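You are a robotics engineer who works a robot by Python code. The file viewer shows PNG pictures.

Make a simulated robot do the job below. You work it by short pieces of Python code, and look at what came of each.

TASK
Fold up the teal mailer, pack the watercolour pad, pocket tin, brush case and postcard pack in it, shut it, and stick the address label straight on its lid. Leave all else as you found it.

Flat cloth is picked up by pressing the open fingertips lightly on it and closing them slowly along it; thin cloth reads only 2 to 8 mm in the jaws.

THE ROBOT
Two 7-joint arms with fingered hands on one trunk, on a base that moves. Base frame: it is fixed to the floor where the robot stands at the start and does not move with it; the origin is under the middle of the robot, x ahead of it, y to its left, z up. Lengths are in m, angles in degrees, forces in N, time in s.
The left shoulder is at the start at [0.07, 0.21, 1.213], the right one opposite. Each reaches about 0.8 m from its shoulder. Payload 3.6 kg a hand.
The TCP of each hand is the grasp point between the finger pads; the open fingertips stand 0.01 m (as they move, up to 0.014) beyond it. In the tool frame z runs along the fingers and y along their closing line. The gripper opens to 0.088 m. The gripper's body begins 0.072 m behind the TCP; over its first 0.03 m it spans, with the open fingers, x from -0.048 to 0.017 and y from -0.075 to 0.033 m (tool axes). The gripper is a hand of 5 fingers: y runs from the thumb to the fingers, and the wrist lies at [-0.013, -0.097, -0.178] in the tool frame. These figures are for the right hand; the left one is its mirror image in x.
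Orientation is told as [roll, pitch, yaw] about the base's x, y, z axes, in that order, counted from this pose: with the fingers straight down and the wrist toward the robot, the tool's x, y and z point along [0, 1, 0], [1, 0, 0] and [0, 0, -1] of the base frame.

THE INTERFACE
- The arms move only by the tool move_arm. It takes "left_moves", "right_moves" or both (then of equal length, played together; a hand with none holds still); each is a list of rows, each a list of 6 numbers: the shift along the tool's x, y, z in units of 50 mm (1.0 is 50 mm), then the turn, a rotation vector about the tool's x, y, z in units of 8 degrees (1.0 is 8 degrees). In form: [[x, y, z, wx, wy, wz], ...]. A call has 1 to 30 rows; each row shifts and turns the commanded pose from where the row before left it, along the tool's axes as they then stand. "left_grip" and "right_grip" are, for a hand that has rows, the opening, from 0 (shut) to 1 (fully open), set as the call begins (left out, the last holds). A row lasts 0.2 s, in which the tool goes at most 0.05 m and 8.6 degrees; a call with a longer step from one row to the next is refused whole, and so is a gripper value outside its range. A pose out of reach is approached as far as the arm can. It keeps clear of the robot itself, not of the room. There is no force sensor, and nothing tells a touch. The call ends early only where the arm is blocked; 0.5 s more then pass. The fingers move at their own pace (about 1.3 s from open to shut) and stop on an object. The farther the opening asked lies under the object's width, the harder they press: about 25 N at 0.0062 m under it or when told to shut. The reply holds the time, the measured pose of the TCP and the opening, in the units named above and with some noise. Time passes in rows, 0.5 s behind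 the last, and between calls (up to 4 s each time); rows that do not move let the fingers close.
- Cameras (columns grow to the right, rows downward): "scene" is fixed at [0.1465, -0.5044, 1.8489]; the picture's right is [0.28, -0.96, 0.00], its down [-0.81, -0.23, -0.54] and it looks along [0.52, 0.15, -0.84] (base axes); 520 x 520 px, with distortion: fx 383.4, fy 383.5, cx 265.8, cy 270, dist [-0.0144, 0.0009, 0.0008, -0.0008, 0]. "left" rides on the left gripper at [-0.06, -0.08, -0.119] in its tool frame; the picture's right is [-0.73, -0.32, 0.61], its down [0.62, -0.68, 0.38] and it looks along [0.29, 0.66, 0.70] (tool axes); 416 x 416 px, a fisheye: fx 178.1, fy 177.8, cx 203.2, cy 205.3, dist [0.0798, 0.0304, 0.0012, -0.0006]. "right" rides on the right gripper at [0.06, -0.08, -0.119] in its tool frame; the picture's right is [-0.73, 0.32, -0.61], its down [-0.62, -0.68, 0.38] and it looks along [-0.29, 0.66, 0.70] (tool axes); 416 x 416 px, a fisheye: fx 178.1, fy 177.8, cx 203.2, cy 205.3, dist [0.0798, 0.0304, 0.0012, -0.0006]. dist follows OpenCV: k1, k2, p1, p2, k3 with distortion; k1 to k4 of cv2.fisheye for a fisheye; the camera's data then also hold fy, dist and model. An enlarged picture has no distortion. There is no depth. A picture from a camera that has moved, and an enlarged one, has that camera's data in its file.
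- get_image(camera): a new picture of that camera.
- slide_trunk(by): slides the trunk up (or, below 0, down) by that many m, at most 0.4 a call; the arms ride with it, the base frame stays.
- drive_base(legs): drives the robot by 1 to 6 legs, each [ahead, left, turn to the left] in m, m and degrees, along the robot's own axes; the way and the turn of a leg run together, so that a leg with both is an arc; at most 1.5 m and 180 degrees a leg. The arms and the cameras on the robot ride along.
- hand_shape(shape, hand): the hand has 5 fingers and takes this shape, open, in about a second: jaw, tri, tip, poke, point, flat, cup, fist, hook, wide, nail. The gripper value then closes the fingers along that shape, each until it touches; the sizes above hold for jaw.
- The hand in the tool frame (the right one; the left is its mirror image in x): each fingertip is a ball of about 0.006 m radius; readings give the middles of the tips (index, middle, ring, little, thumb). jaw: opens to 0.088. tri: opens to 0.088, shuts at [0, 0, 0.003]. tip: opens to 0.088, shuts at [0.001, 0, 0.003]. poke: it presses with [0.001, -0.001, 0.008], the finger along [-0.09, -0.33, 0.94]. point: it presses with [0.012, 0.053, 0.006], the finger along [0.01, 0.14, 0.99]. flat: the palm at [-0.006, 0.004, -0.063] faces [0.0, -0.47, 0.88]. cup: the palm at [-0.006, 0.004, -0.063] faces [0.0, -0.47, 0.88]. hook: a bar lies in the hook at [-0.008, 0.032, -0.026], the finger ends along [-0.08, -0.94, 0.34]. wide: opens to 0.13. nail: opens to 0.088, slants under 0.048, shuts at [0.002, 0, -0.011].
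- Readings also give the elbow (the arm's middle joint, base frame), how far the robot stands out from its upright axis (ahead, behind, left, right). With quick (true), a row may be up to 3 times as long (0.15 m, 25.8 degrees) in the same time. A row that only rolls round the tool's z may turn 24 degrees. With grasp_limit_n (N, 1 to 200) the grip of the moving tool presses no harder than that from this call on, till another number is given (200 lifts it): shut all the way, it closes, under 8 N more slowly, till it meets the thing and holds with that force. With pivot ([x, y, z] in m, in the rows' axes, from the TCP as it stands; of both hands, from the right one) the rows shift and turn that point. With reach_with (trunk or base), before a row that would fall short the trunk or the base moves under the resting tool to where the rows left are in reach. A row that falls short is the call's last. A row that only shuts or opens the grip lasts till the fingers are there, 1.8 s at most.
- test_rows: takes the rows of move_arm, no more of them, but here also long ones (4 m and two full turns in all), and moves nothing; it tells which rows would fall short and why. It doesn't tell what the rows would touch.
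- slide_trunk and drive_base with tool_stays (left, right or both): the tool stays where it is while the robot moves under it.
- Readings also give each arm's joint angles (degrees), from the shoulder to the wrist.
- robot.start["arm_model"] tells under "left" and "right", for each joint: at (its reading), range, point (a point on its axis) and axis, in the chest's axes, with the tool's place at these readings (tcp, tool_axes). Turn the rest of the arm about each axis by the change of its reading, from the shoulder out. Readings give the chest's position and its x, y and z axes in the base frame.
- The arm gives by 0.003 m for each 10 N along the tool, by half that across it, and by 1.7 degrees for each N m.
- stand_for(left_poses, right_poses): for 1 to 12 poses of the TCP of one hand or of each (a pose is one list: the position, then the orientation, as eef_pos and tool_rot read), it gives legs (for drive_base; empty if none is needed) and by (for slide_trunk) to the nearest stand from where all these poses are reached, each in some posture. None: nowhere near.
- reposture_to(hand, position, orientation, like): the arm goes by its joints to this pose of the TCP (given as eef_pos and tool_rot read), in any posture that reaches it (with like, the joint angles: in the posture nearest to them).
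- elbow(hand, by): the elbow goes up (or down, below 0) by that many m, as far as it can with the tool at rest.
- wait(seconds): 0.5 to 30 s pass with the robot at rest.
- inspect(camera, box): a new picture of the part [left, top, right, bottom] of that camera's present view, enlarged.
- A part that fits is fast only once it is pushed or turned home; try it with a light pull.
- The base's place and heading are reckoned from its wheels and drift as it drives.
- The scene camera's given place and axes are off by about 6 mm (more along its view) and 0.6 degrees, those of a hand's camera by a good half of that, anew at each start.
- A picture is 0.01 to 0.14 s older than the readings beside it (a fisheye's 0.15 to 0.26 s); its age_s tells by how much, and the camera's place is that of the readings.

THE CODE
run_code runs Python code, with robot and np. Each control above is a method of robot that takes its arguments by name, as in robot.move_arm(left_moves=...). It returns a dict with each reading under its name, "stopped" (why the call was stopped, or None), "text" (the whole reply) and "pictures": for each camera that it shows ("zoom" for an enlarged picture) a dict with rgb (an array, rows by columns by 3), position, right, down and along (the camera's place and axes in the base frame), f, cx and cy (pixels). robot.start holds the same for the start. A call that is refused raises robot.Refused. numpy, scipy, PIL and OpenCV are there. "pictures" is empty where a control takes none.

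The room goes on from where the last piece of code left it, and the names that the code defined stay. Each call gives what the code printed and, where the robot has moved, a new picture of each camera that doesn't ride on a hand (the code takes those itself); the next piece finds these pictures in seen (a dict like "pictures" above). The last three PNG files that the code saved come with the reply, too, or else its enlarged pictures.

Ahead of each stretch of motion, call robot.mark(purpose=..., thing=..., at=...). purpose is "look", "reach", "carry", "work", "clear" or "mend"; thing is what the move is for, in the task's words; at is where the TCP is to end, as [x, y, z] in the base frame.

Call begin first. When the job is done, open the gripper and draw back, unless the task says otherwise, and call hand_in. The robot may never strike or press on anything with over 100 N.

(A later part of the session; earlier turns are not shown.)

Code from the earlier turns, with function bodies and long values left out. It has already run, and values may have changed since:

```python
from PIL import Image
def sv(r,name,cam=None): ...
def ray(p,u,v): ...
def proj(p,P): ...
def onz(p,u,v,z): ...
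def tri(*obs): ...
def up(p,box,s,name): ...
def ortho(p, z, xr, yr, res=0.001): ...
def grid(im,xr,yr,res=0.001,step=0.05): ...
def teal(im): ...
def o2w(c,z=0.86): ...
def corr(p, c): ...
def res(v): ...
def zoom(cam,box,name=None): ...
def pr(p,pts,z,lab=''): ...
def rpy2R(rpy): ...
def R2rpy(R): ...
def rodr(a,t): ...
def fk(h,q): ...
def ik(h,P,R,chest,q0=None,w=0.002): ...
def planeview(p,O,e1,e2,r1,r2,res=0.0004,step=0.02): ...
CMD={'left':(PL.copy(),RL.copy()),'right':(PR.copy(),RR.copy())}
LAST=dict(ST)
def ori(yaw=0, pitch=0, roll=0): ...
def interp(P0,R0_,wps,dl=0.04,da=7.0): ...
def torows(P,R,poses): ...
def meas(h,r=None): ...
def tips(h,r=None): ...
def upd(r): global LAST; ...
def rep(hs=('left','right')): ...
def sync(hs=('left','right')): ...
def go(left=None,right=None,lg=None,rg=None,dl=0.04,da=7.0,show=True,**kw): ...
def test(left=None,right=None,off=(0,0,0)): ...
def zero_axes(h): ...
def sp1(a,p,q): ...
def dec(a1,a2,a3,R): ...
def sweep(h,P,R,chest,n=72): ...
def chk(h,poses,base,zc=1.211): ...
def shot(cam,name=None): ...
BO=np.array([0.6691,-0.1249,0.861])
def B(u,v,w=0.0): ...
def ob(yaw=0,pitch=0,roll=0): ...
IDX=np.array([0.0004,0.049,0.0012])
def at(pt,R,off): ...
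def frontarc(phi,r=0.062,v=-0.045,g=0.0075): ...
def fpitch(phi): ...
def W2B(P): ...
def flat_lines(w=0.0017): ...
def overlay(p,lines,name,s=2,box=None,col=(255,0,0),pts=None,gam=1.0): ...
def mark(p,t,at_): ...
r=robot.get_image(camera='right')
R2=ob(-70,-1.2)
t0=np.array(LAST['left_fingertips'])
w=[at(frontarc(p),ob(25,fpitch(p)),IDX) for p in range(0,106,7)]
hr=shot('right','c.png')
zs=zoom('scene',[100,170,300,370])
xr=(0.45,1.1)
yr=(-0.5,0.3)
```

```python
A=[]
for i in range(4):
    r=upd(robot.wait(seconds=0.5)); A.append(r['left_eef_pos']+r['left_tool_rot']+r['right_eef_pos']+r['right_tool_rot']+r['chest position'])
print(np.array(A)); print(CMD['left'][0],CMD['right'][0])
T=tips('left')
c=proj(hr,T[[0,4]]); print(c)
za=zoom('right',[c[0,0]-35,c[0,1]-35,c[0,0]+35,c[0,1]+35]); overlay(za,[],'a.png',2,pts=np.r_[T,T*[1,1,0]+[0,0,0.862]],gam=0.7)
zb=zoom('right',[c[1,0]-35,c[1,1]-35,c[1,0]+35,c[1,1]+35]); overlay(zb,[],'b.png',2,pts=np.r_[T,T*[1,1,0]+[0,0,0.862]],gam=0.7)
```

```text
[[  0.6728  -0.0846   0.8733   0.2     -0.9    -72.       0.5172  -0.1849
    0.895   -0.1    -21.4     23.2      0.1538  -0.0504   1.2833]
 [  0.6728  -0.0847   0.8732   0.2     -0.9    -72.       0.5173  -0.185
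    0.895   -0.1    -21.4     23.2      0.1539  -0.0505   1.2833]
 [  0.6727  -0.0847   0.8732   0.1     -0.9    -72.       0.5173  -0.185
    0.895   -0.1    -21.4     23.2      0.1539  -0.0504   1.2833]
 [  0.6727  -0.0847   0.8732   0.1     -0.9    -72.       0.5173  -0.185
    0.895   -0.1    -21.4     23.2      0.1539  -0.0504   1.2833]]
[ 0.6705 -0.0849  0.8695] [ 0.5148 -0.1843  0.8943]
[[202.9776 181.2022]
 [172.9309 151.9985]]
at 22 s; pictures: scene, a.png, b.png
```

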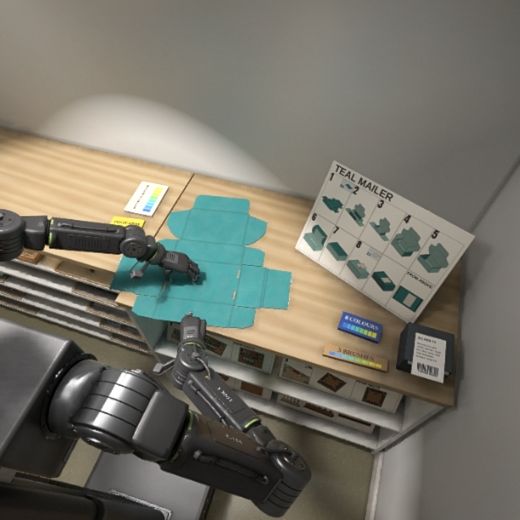

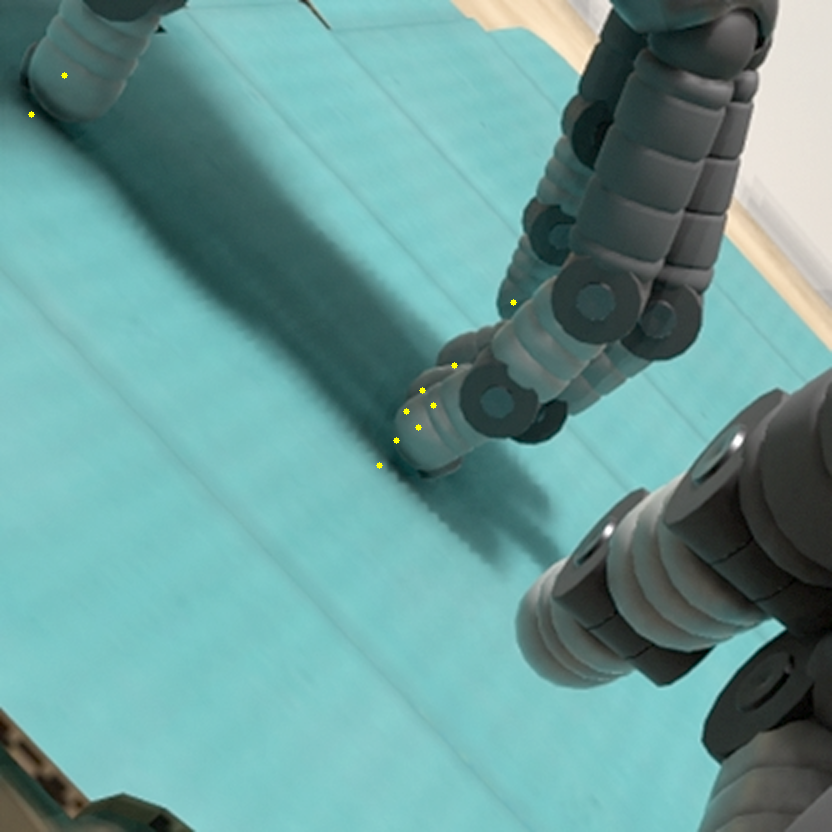

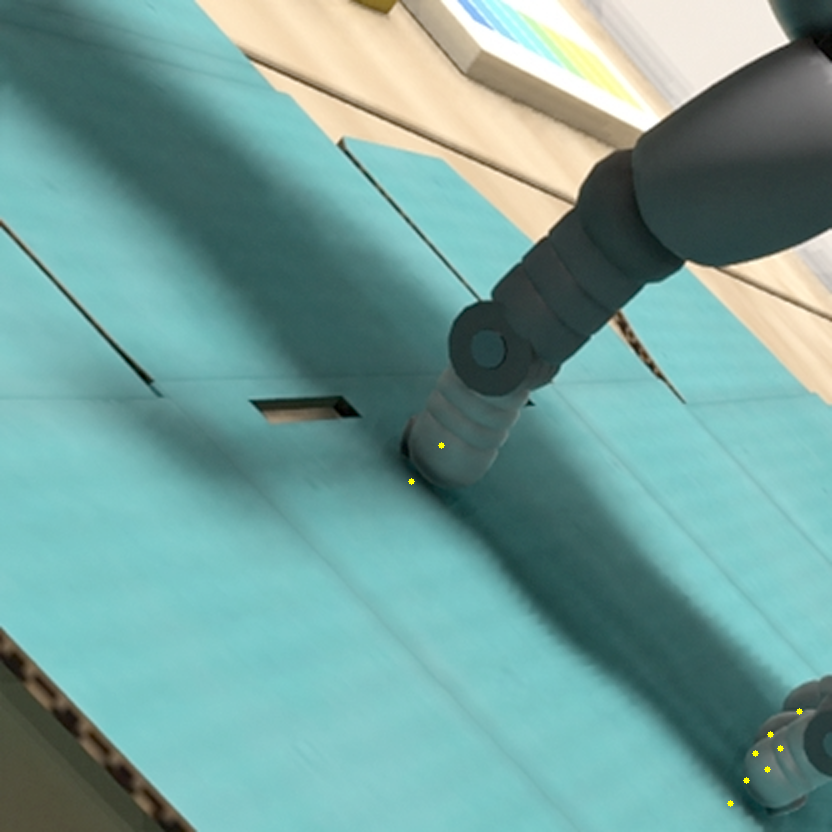

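```python
def fit2d(Wp,Bp):
    Wp=np.array(Wp);Bp=np.array(Bp); a=Wp-Wp.mean(0); b=Bp-Bp.mean(0)
    th=np.arctan2((b[:,0]*a[:,1]-b[:,1]*a[:,0]).sum(),(a*b).sum()); Rm=np.array([[np.cos(th),-np.sin(th)],[np.sin(th),np.cos(th)]])
    o=Wp.mean(0)-Rm@Bp.mean(0); return o,np.degrees(th),Wp-(Bp@Rm.T+o)
px=np.array([(338,496),(558,461),(533,316),(292,143),(494,110),(691,302),(711,431),(182,513)],float)
o,th,e=fit2d(o2w(px)[:,:2],[(-.073,.111),(-.073,-.111),(.073,-.111),(.284,.102),(.284,-.102),(.0645,-.267),(-.0645,-.267),(-.0645,.267)])
print(o,th,e)
BO[:2]=o; BYAW=th
def bview(p,w,ur,vr,res=0.0003):
    c,s=np.cos(np.radians(BYAW)),np.sin(np.radians(BYAW))
    return planeview(p,B(0,0,w),[s,-c,0],[-c,-s,0],(-vr[1],-vr[0]),(-ur[1],-ur[0]),res)
q1=zoom('scene',[212,250,299,337]); Image.fromarray(bview(q1,0.002,(-0.16,0.16),(-0.29,-0.06))).save('a.png')
q2=zoom('scene',[185,188,272,275]); Image.fromarray(bview(q2,0.002,(0.06,0.37),(-0.19,0.13))).save('b.png')
```

```text
[ 0.693  -0.1365] 8.901993945218038 [[ 0.0003  0.0002]
 [ 0.0009 -0.0005]
 [ 0.0017  0.0019]
 [-0.0008 -0.0002]
 [ 0.0006 -0.0007]
 [-0.0001 -0.0007]
 [-0.0016 -0.0007]
 [-0.001   0.0007]]
at 22 s; pictures: a.png, b.png
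```

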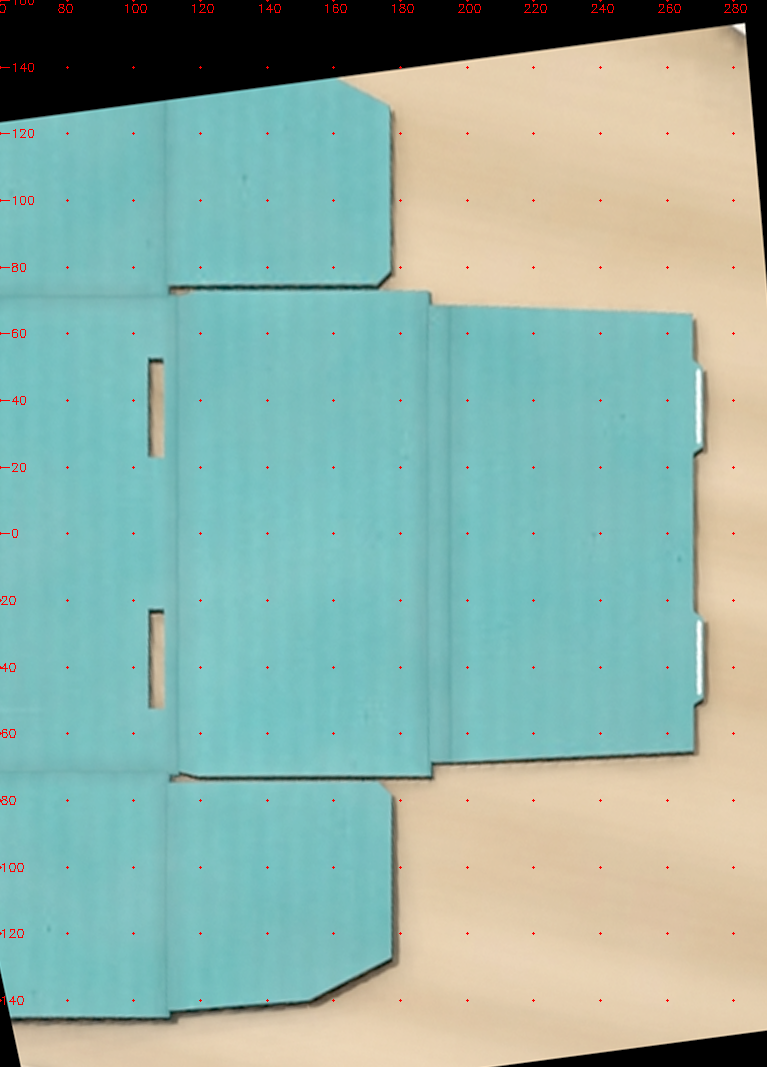

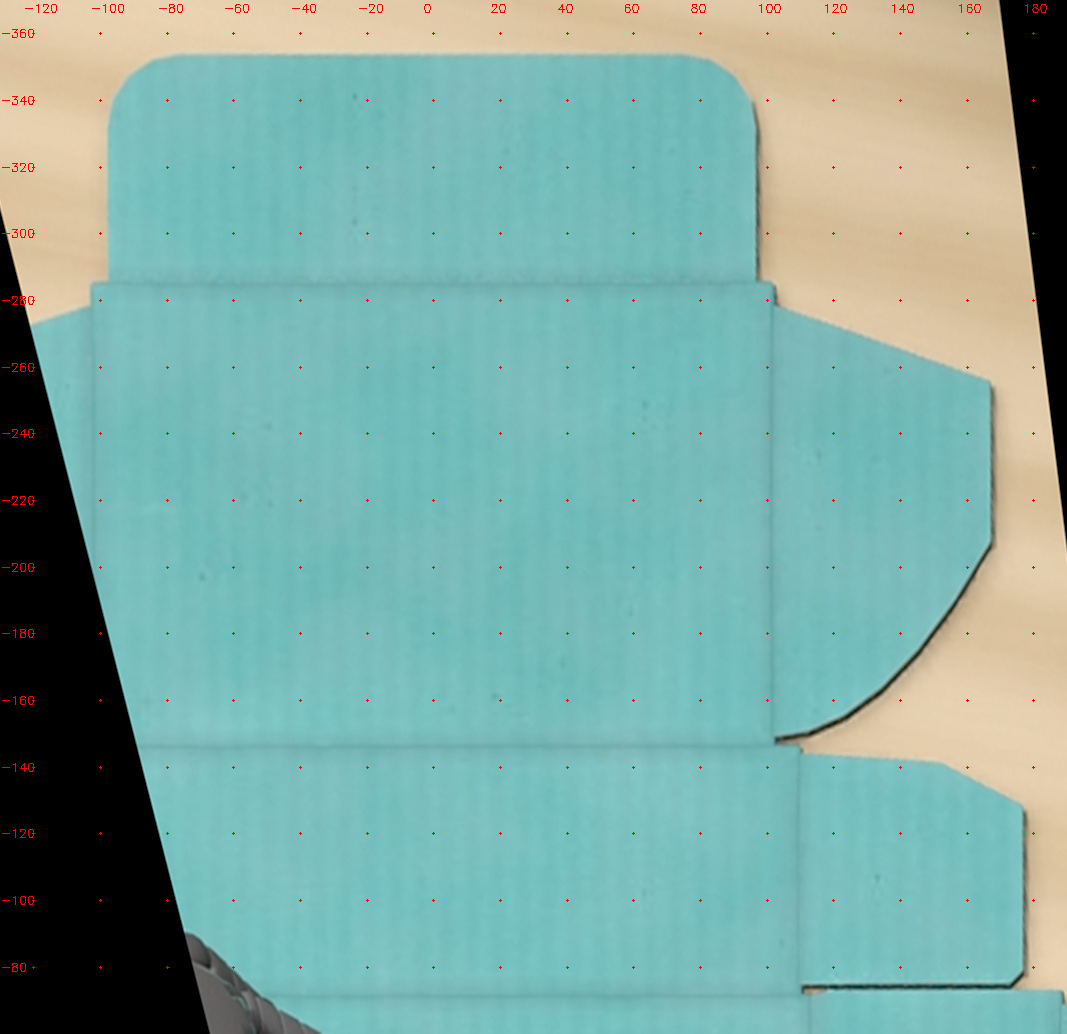

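```python
TH=0.003
def mm(l): return np.array(l,float)/1000
PAN={'base':(None,None,None,mm([(-71.5,-112.8),(71.5,-112.8),(71.5,112.8),(-71.5,112.8)])),
 'front':('base',mm([-71.5,0]),[0,1],mm([(-71.5,-109.5),(-145,-109.5),(-145,109.5),(-71.5,109.5)])),
 'back':('base',mm([71.5,0]),[0,-1],mm([(71.5,-109.5),(146.5,-109.5),(146.5,109.5),(71.5,109.5)])),
 'lid':('back',mm([146.5,0]),[0,-1],mm([(146.5,-101.7),(285,-101.7),(285,101.7),(146.5,101.7)])),
 'tuck':('lid',mm([285,0]),[0,-1],mm([(285,-97.5),(334,-97.5),(347,-92),(353.5,-77),(353.5,77),(347,92),(334,97.5),(285,97.5)]))}
for n,s in (('L',1),('R',-1)):
    f=lambda l: mm(l)*[1,s]
    PAN['fe'+n]=('front',mm([0,109.5*s]),[s,0],f([(-74,109.5),(-74,173),(-78,177),(-128,177),(-140.5,153),(-143.5,109.5)]))
    PAN['be'+n]=('back',mm([0,109.5*s]),[s,0],f([(74,109.5),(74,173),(78,177),(128,177),(141,153),(144,109.5)]))
    PAN['dust'+n]=('lid',mm([0,101.7*s]),[s,0],f([(148.5,101.7),(150.5,113),(156,125),(163,135),(175,146),(190,157),(207,167.5),(255.5,167.5),(278,101.7)]))
    PAN['side'+n]=('base',mm([0,112.8*s]),[s,0],f([(-73,112.8),(-73,188.5),(73,188.5),(73,112.8)]))
    PAN['strip'+n]=('side'+n,mm([0,188.5*s]),[s,0],f([(-68.5,188.5),(-68.5,194.7),(68.5,194.7),(68.5,188.5)]))
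    PAN['inner'+n]=('strip'+n,mm([0,194.7*s]),[s,0],f([(-68.5,194.7),(-66,267.5),(-51,267.5),(-49,271),(-26,271),(-24,267.5),(24,267.5),(26,271),(49,271),(51,267.5),(66,267.5),(68.5,194.7)]))
ANG={k:0. for k in PAN}
def ptf(n,A):
    par,p,a,_=PAN[n]
    if par is None: return np.eye(3),np.zeros(3)
    R,t=ptf(par,A); Ri=rodr(np.r_[a,0.],np.radians(A[n])); p=np.r_[p,0]
    return R@Ri, t+R@(p-Ri@p)
def PP(n,u,v,d=0.0,A=None,world=True):
    # point on panel n given in flat coords, d = offset along inner normal from mid-plane
    R,t=ptf(n,A or ANG); q=R@np.array([u,v,d])+t+[0,0,TH/2]
    return B(*q) if world else q
def mlines(A=None,names=None,d=0.0):
    return [np.array([PP(n,u,v,d,A) for u,v in np.r_[PAN[n][3],PAN[n][3][:1]]]) for n in (names or PAN)]
P,R=CMD['left']
mark('mend','teal mailer',P-[0,0,0.005])
t0=np.array(LAST['left_fingertips'])
go(left=[(P-[0,0,0.005],R)])
print(tips('left')[:,2],np.array(LAST['left_fingertips'])-t0)
upd(robot.wait(seconds=1)); rep(); print(tips('left')[:,2])
```

```text
left pos [ 0.6738 -0.0852  0.873 ] rpy [0.2, -0.8, -71.9] err mm [ 3.3 -0.3  8.5] deg [ 0.4 -0.1  0.2] w 0.0604 q [70.4, 18.3, -104.7, 74.1, 89.9, -28.8, -20.5]
t 22.3 stopped None chest [0.1521, -0.052, 1.2832] base [0.1546, -0.0508, -0.1]
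[0.8707 0.8705 0.8732 0.8843 0.8706] [[ 0.      0.      0.    ]
 [ 0.0004 -0.0021 -0.0002]
 [ 0.      0.      0.    ]
 [ 0.      0.      0.    ]
 [ 0.0009 -0.0012 -0.0008]]
left pos [ 0.6735 -0.085   0.8728] rpy [0.3, -0.8, -72.0] err mm [ 3.  -0.1  8.3] deg [ 0.5 -0.2  0.1] w 0.06 q [70.5, 18.3, -104.8, 74.2, 89.7, -28.8, -20.2]
right pos [ 0.5157 -0.1845  0.8947] rpy [-0.1, -21.5, 23.3] err mm [ 0.9 -0.2  0.4] deg [ 0.  -0.3  0.3] w 0.0869 q [-4.9, 54.5, -48.6, 130.9, -21.4, -42.4, 62.7]
t 23.3 stopped None chest [0.1523, -0.0519, 1.2831] base [0.1546, -0.0508, -0.1]
[0.8705 0.871  0.873  0.8841 0.8704]
at 23 s; pictures: scene
```

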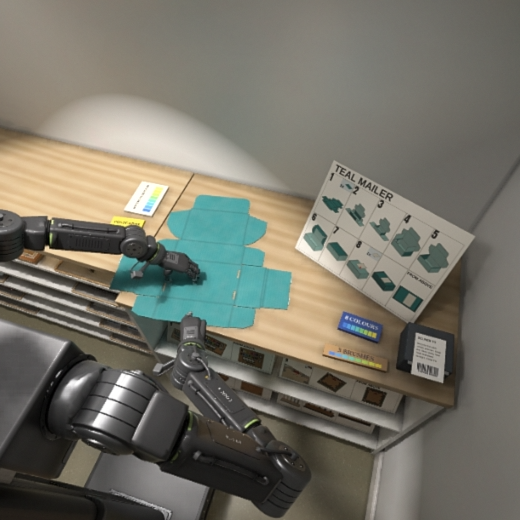

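```python
T=tips('left')
zb2=zoom('right',[c[1,0]-35,c[1,1]-35,c[1,0]+35,c[1,1]+35]); overlay(zb2,mlines(names=['base'],d=TH/2),'b.png',2,pts=np.r_[T,T*[1,1,0]+[0,0,0.863]],gam=0.7)
za2=zoom('right',[c[0,0]-35,c[0,1]-35,c[0,0]+35,c[0,1]+35]); overlay(za2,mlines(names=['base'],d=TH/2),'a.png',2,pts=np.r_[T,T*[1,1,0]+[0,0,0.863]],gam=0.7)
zc=zoom('right',[140,180,210,250]); overlay(zc,mlines(names=['front'],d=TH/2),'c.png',2,gam=0.7)
print(LAST['chest axes'])
```

```text
[[1.0, -0.0004, -0.0004], [0.0004, 1.0, 0.0007], [0.0004, -0.0007, 1.0]]
at 23 s; pictures: b.png, a.png, c.png
```

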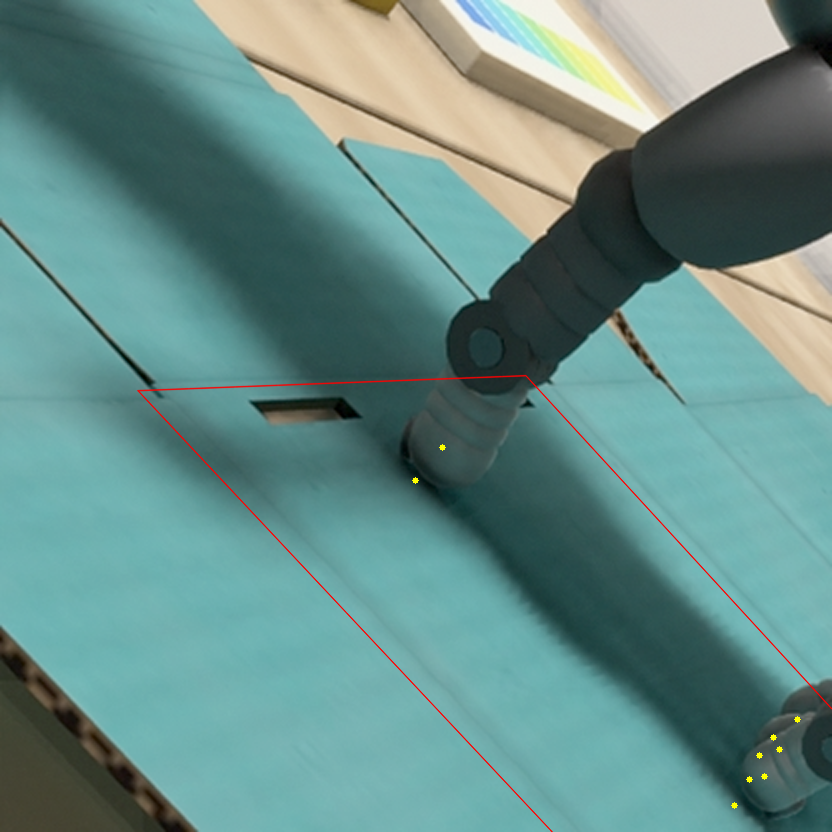

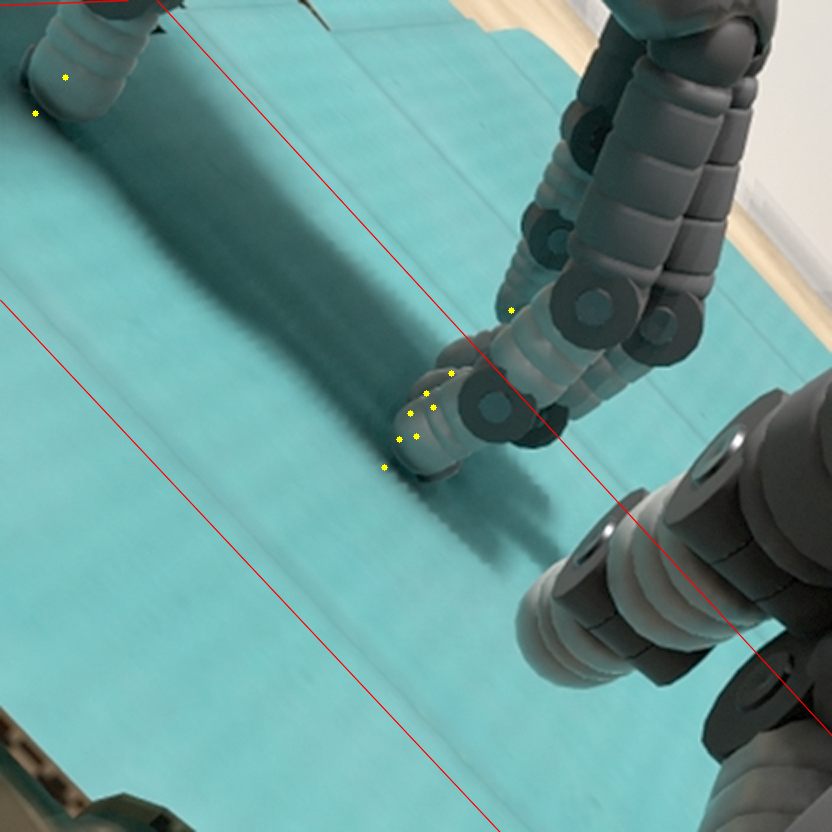

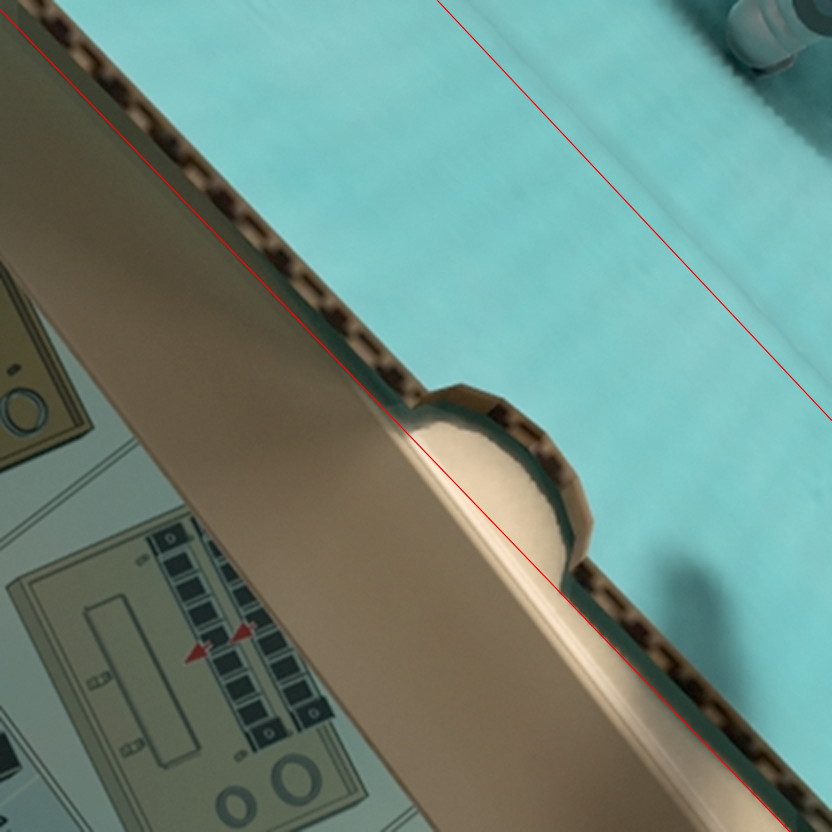

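```python
BO[2]=0.8615; TH=0.002
P,R=meas('left')
# commanded pose is 8.5 mm under the measured one
RH=ob(-82,-1.0)
mark('mend','teal mailer',B(0,0.02,0.005))
tgtO=np.array([0.634,-0.133,BO[2]]); tgtY=-2.0
rt=at(np.array([0.46,-0.185,0.88]),ori(25,-55),IDX)
go(left=[(CMD['left'][0]+[0,0,0.02],R,0.02),(B(0,0.02,0.02),RH,0.02),(B(0,0.02,0.02),RH),(B(0,0.02,0.003),RH,0.006)],right=[rt+(0.015,)],lg=1.0)
print(W2B(tips('left')),LAST['left_fingertips'])
```

```text
left pos [ 0.691  -0.1183  0.8714] rpy [0.3, -1.7, -73.0] err mm [ 1.1 -1.5  6.9] deg [-0.6 -0.5  0.1] w 0.0855 q [67.7, 11.2, -100.1, 63.4, 94.8, -31.6, -29.3]
right pos [ 0.4334 -0.1978  0.8407] rpy [0.2, -55.0, 25.1] err mm [-0.4 -0.1  0.2] deg [0.1 0.  0.3] w 0.0869 q [-26.4, 45.9, -47.4, 101.8, -129.3, -50.2, 148.4]
t 25.4 stopped None chest [0.152, -0.0516, 1.2827] base [0.1546, -0.0508, -0.1]
[[ 0.0032 -0.032   0.0091]
 [ 0.0167 -0.0303  0.0079]
 [ 0.0306 -0.0293  0.0117]
 [ 0.0431 -0.024   0.0275]
 [-0.0067  0.069   0.0082]] [[-0.0047, 0.0501, 0.0023], [0.0089, 0.0503, 0.0035], [0.0228, 0.0514, -0.0002], [0.036, 0.0484, -0.016], [-0.0003, -0.0513, 0.0002]]
at 25 s; pictures: scene
```

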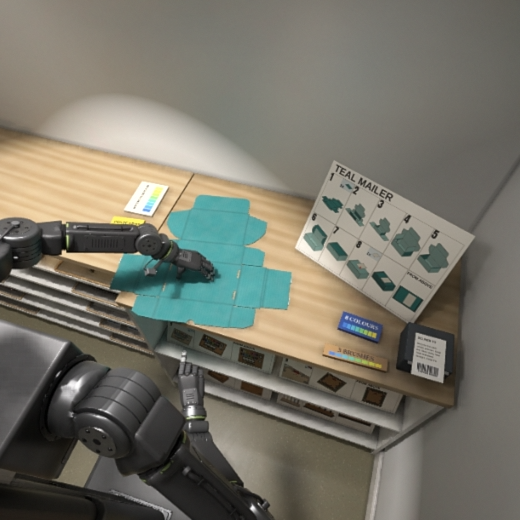

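```python
BO[:]=tgtO; BYAW=tgtY
mark('mend','teal mailer',B(0,0.02,0.005))
P,R=CMD['left']
go(left=[(P+[0,0,0.002],R),(B(0,0.02,0.005),ob(-82,-1.0),0.01)],da=2)
zs=zoom('scene',[90,180,290,380])
overlay(zs,mlines(),'a.png',2)
```

```text
left pos [ 0.6379 -0.1131  0.8714] rpy [0.6, -1.5, -84.0] err mm [ 3.2 -0.1  4.9] deg [-0.4 -0.6  0. ] w 0.0786 q [67.9, 16.4, -102.1, 76.0, 93.4, -32.5, -33.0]
t 27.4 stopped None chest [0.1527, -0.0516, 1.2847] base [0.1546, -0.0508, -0.1]
at 28 s; pictures: scene, a.png
```

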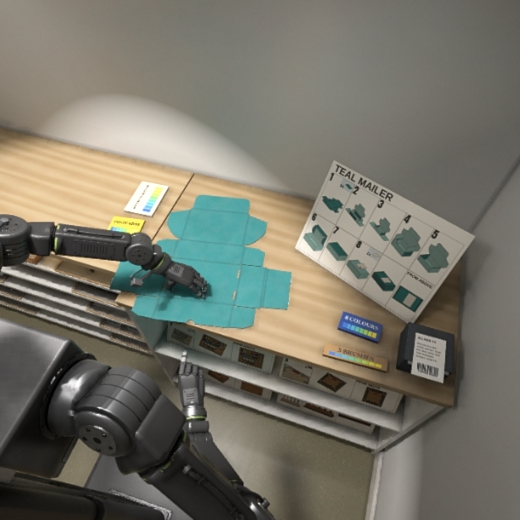

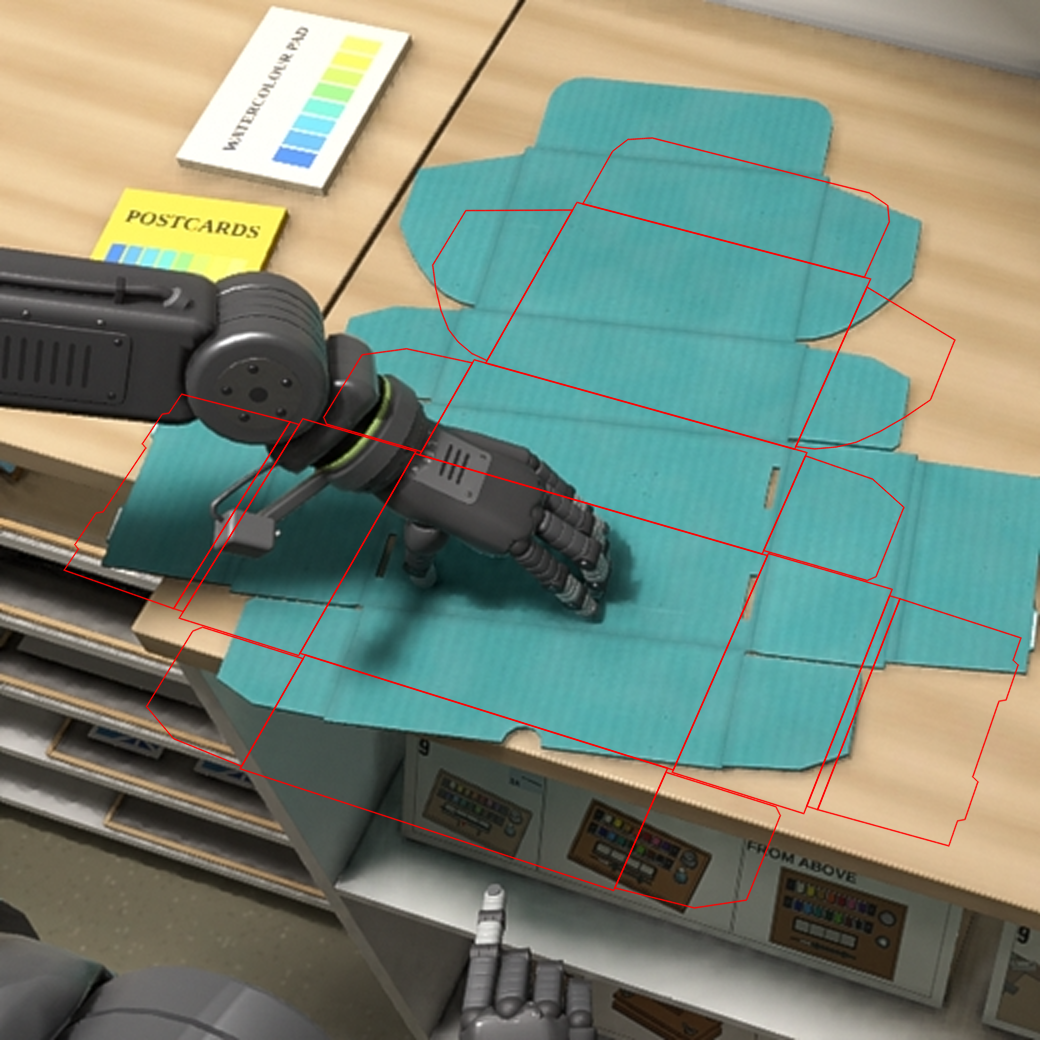

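```python
BO[:2]=[0.693,-0.1365]; BYAW=8.9
overlay(zs,mlines(d=TH/2),'a.png',2)
q1=zoom('scene',[110,265,197,352]); Image.fromarray(bview(q1,0.001,(-0.19,0.0),(-0.06,0.22))).save('b.png')
hr=shot('right'); c=proj(hr,[B(-0.145,0.08,0)])[0]
zc=zoom('right',[c[0]-40,c[1]-40,c[0]+40,c[1]+40]); overlay(zc,mlines(names=['front','feL'],d=TH/2),'c.png',2,gam=0.6)
```

```text
at 32 s; pictures: a.png, b.png, c.png
```

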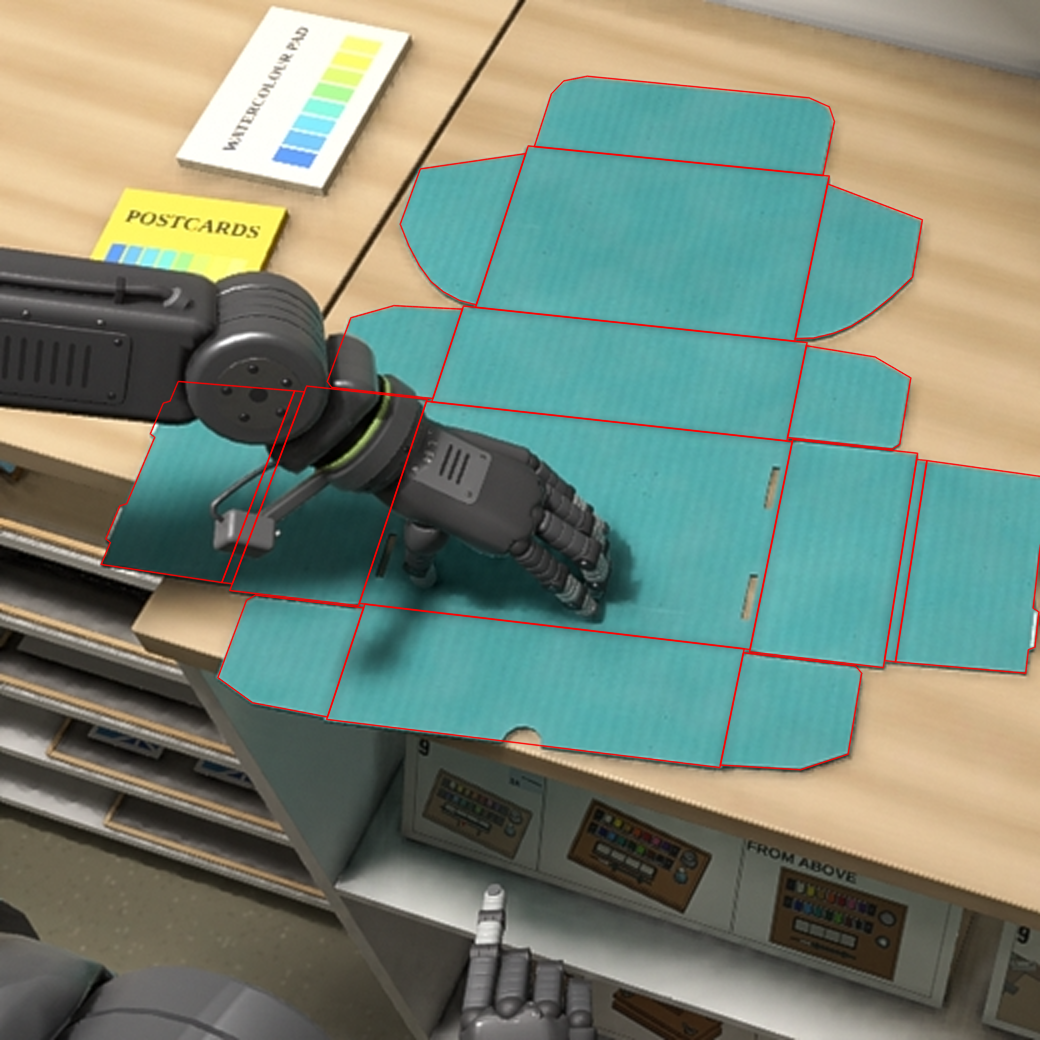

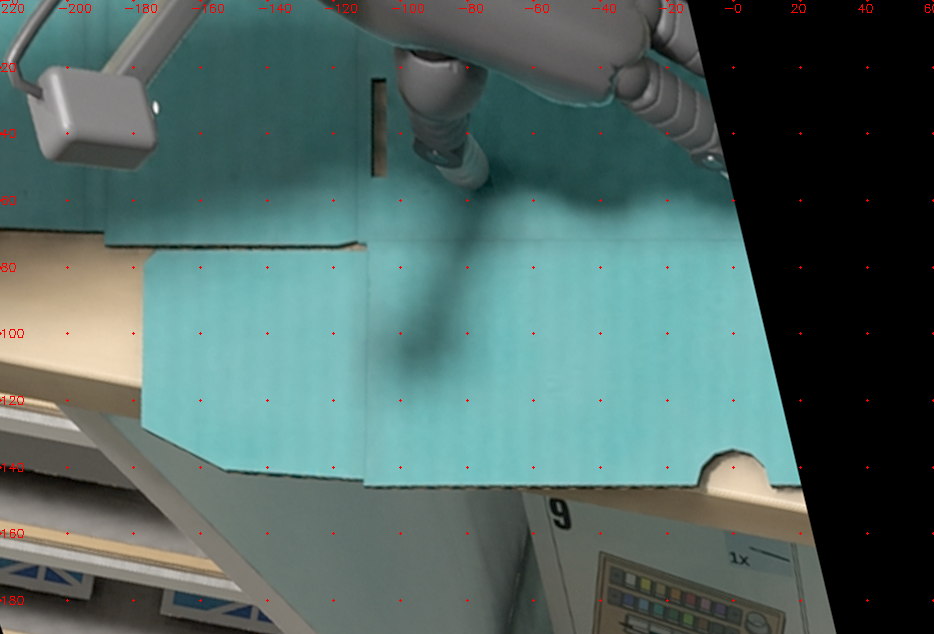

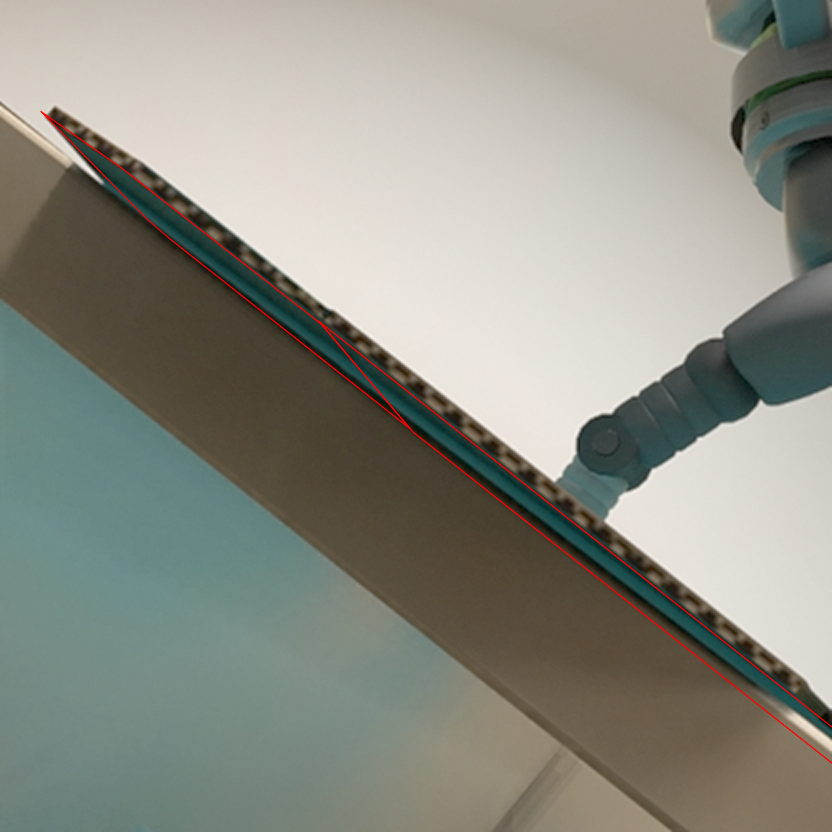

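```python
RH=ob(-85,-1.0)
P,R=CMD['left']
mark('mend','teal mailer',B(0,0.043,0.003))
rw=[at(B(-0.165,0.092,-0.008),ori(22,-68),IDX)+(0.03,),at(B(-0.140,0.099,-0.010),ori(22,-68),IDX)+(0.01,)]
print(test(right=rw)[:200])
go(left=[(P+[0,0,0.014],R),(B(0.002,0.043,0.018),RH,0.025),(B(0.002,0.043,0.002),RH,0.008)],right=rw)
print(W2B(tips('left'))); print(W2B(tips('right')))
hr=shot('right'); c=proj(hr,tips('right')[:1])[0]
zc=zoom('right',[c[0]-40,c[1]-40,c[0]+40,c[1]+40]); overlay(zc,mlines(names=['front','feL'],d=TH/2),'c.png',2,gam=0.6)
hl=shot('left','b.png')
```

```text
every row is in reach
right fingertips at the last pose, as now bent (base frame): [[0.541, -0.06, 0.85], [0.49, -0.089, 0.817], [0.488, -0.104, 0.817], [0.486, -0.116, 0.818], [0.505, -0.075, 0.759]]
left pos [ 0.691  -0.0963  0.8703] rpy [0.3, -1.9, -76.4] err mm [ 2.7 -2.6  6.8] deg [-0.8 -0.5 -0.3] w 0.0858 q [66.9, 14.4, -98.2, 64.6, 98.7, -33.8, -37.7]
right pos [ 0.5205 -0.067   0.8055] rpy [0.0, -68.1, 22.2] err mm [-1.  1. -1.] deg [ 0.  -0.1  0.2] w 0.0869 q [-4.7, 17.0, -57.2, 69.1, -137.1, -60.9, 150.8]
t 34.9 stopped None chest [0.1526, -0.0499, 1.284] base [0.1546, -0.0508, -0.1]
[[ 0.0037 -0.0103  0.0081]
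 [ 0.0176 -0.0093  0.0081]
 [ 0.0312 -0.0093  0.0108]
 [ 0.044  -0.0047  0.0266]
 [-0.0002  0.0907  0.0061]]
[[-0.141   0.1002 -0.0112]
 [-0.1946  0.0795 -0.0439]
 [-0.1985  0.0649 -0.0437]
 [-0.2022  0.0536 -0.0428]
 [-0.1763  0.0918 -0.1024]]
at 35 s; pictures: scene, c.png, b.png
```

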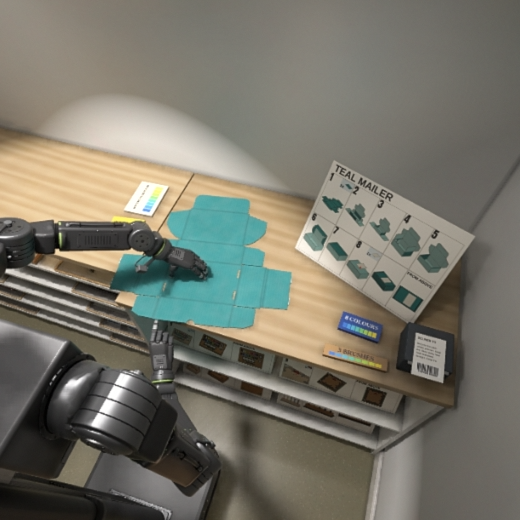

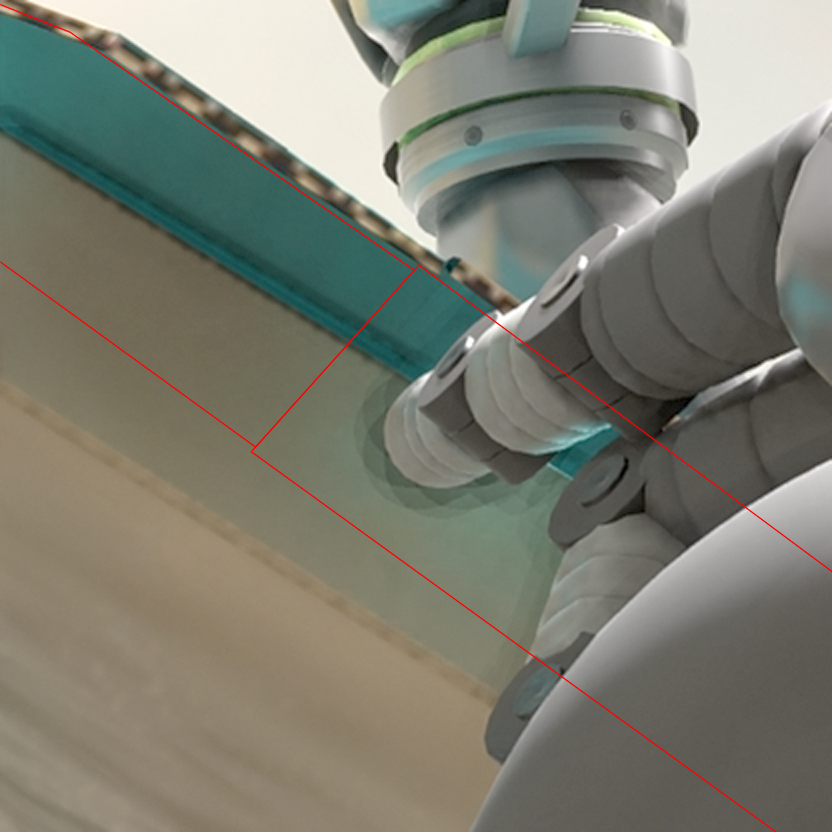

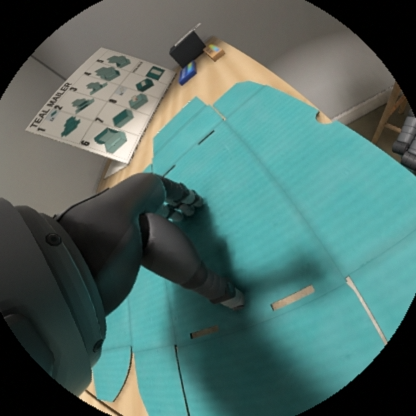

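```python
def hold(h): return [(CMD[h][0],CMD[h][1])]
def frontarc(phi,r=0.052,v=0.0,g=0.0075):
    f=np.radians(phi)
    return B(-0.0715-r*np.cos(f)-g*np.sin(f),v,0.001+r*np.sin(f)-g*np.cos(f))
Rr=ori(22,-68)
w=[at(B(-0.139,0.099,0.001),Rr,IDX),at(B(-0.136,0.098,0.008),Rr,IDX),at(B(-0.128,0.095,0.013),Rr,IDX),at(frontarc(30,v=0.085),ori(24,-65),IDX),at(frontarc(38,v=0.07),ori(26,-60),IDX)]
mark('work','teal mailer front wall',w[-1][0])
go(left=hold('left'),right=w,dl=0.012)
print(W2B(tips('right'))[0],W2B(tips('left'))[[0,4]])
A=dict(ANG); A['front']=38
hl=shot('left'); overlay(hl,mlines(A),'a.png',2)
hr=shot('right'); overlay(hr,mlines(A,['front','feL','feR']),'b.png',2)
```

```text
left pos [ 0.6919 -0.0988  0.8712] rpy [0.3, -1.5, -76.3] err mm [ 3.6 -5.1  7.7] deg [-0.4 -0.4 -0.2] w 0.086 q [67.2, 14.1, -98.4, 64.3, 98.6, -34.1, -37.1]
right pos [ 0.5428 -0.096   0.8443] rpy [-0.3, -59.8, 26.6] err mm [-0.9  1.  -2.5] deg [-0.2  0.1  0.3] w 0.0851 q [-6.9, 28.6, -52.3, 90.8, -127.7, -40.7, 144.4]
t 36.9 stopped None chest [0.1526, -0.0498, 1.2835] base [0.1546, -0.0508, -0.1]
[-0.1173  0.0722  0.0221] [[ 0.0043 -0.0129  0.0087]
 [ 0.0002  0.0881  0.0074]]
at 37 s; pictures: scene, a.png, b.png
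```

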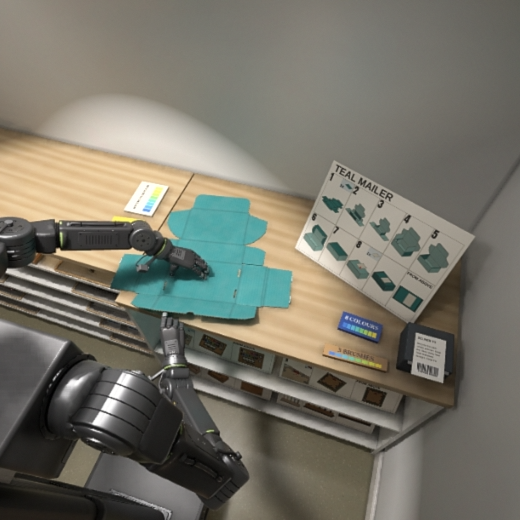

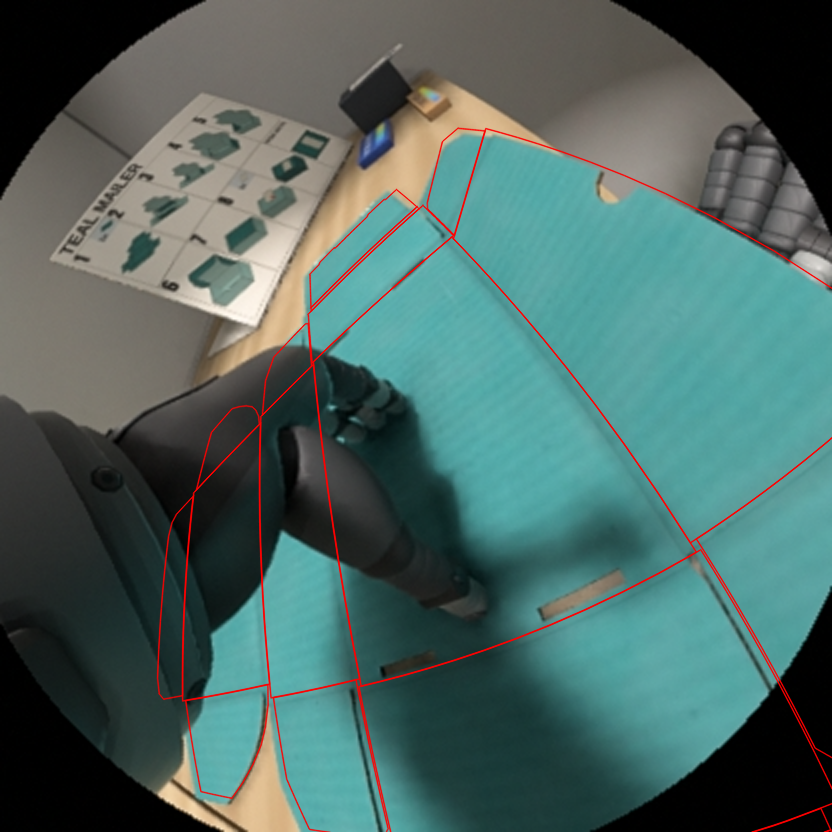

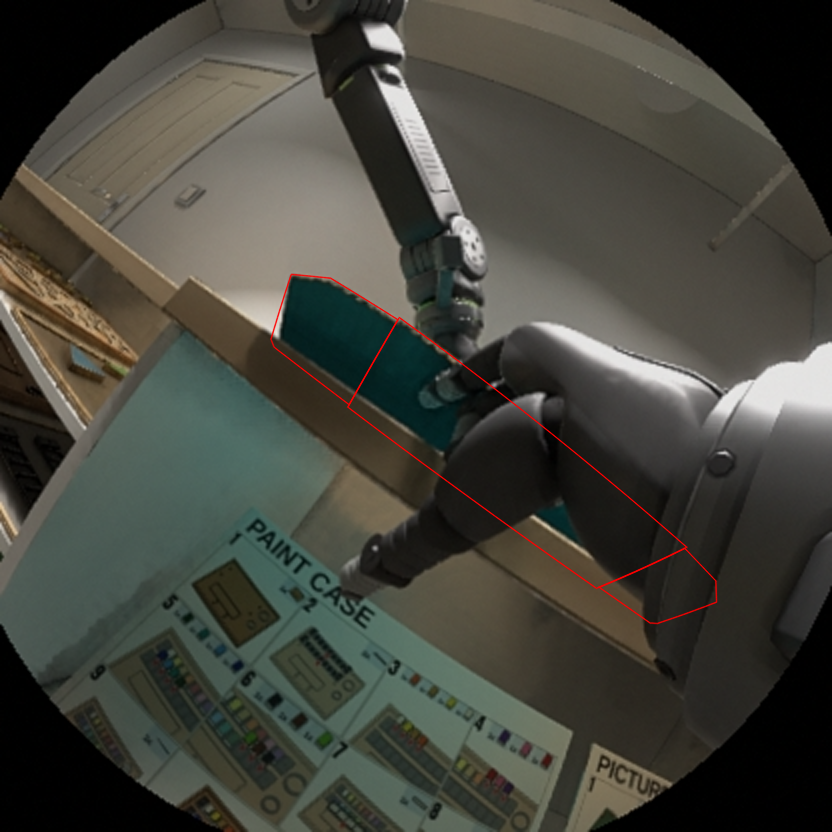

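```python
def fp(phi): return np.interp(phi,[38,60,90,115],[-60,-47,-29,-20])
def fv(phi): return np.interp(phi,[38,75],[0.07,0.035])
w=[at(frontarc(p,v=fv(p)),ori(28,fp(p)),IDX) for p in range(45,116,7)]
print(test(right=w)[:100])
mark('work','teal mailer front wall',w[-1][0])
go(left=hold('left'),right=w)
print(W2B(tips('right'))[0],W2B(frontarc(115,v=0.035)))
A['front']=115
hl=shot('left'); overlay(hl,mlines(A),'a.png',2)
w=[at(frontarc(p,v=0.035),ori(28,-22),IDX) for p in (100,85,70,55)]
mark('clear','teal mailer front wall',w[-1][0])
go(left=hold('left'),right=w)
A['front']=90
hl=shot('left'); overlay(hl,mlines(A),'b.png',2)
hr=shot('right'); overlay(hr,mlines(A),'c.png',2)
```

```text
every row is in reach
right fingertips at the last pose, as now bent (base frame): [[0.631, -0.111, 
left pos [ 0.6916 -0.0983  0.8707] rpy [0.4, -1.8, -76.5] err mm [ 3.3 -4.6  7.2] deg [-0.7 -0.6 -0.4] w 0.0784 q [66.9, 14.2, -98.1, 64.2, 98.8, -33.9, -37.9]
right pos [ 0.5909 -0.1339  0.8988] rpy [0.2, -20.4, 28.1] err mm [-0.2 -1.1  1.6] deg [ 0.4 -0.3  0.2] w 0.0812 q [-14.1, -2.4, -6.9, 119.7, -159.7, 53.3, 151.9]
t 39.7 stopped None chest [0.1508, -0.0499, 1.2828] base [0.1546, -0.0508, -0.1]
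[-0.0552  0.034   0.0537] [-0.0563  0.035   0.0513]
left pos [ 0.6907 -0.0966  0.8712] rpy [0.4, -1.8, -76.6] err mm [ 2.4 -2.9  7.7] deg [-0.7 -0.6 -0.5] w 0.0771 q [66.8, 14.2, -98.1, 64.2, 98.9, -34.0, -38.1]
right pos [ 0.5407 -0.14    0.8829] rpy [0.3, -21.9, 28.0] err mm [-0.4  0.4 -0.7] deg [0.2 0.2 0.1] w 0.0794 q [-24.9, 0.2, -7.1, 124.0, -155.9, 45.5, 148.8]
t 41.7 stopped None chest [0.151, -0.0498, 1.2832] base [0.1546, -0.0508, -0.1]
at 43 s; pictures: scene, a.png, b.png, c.png
```

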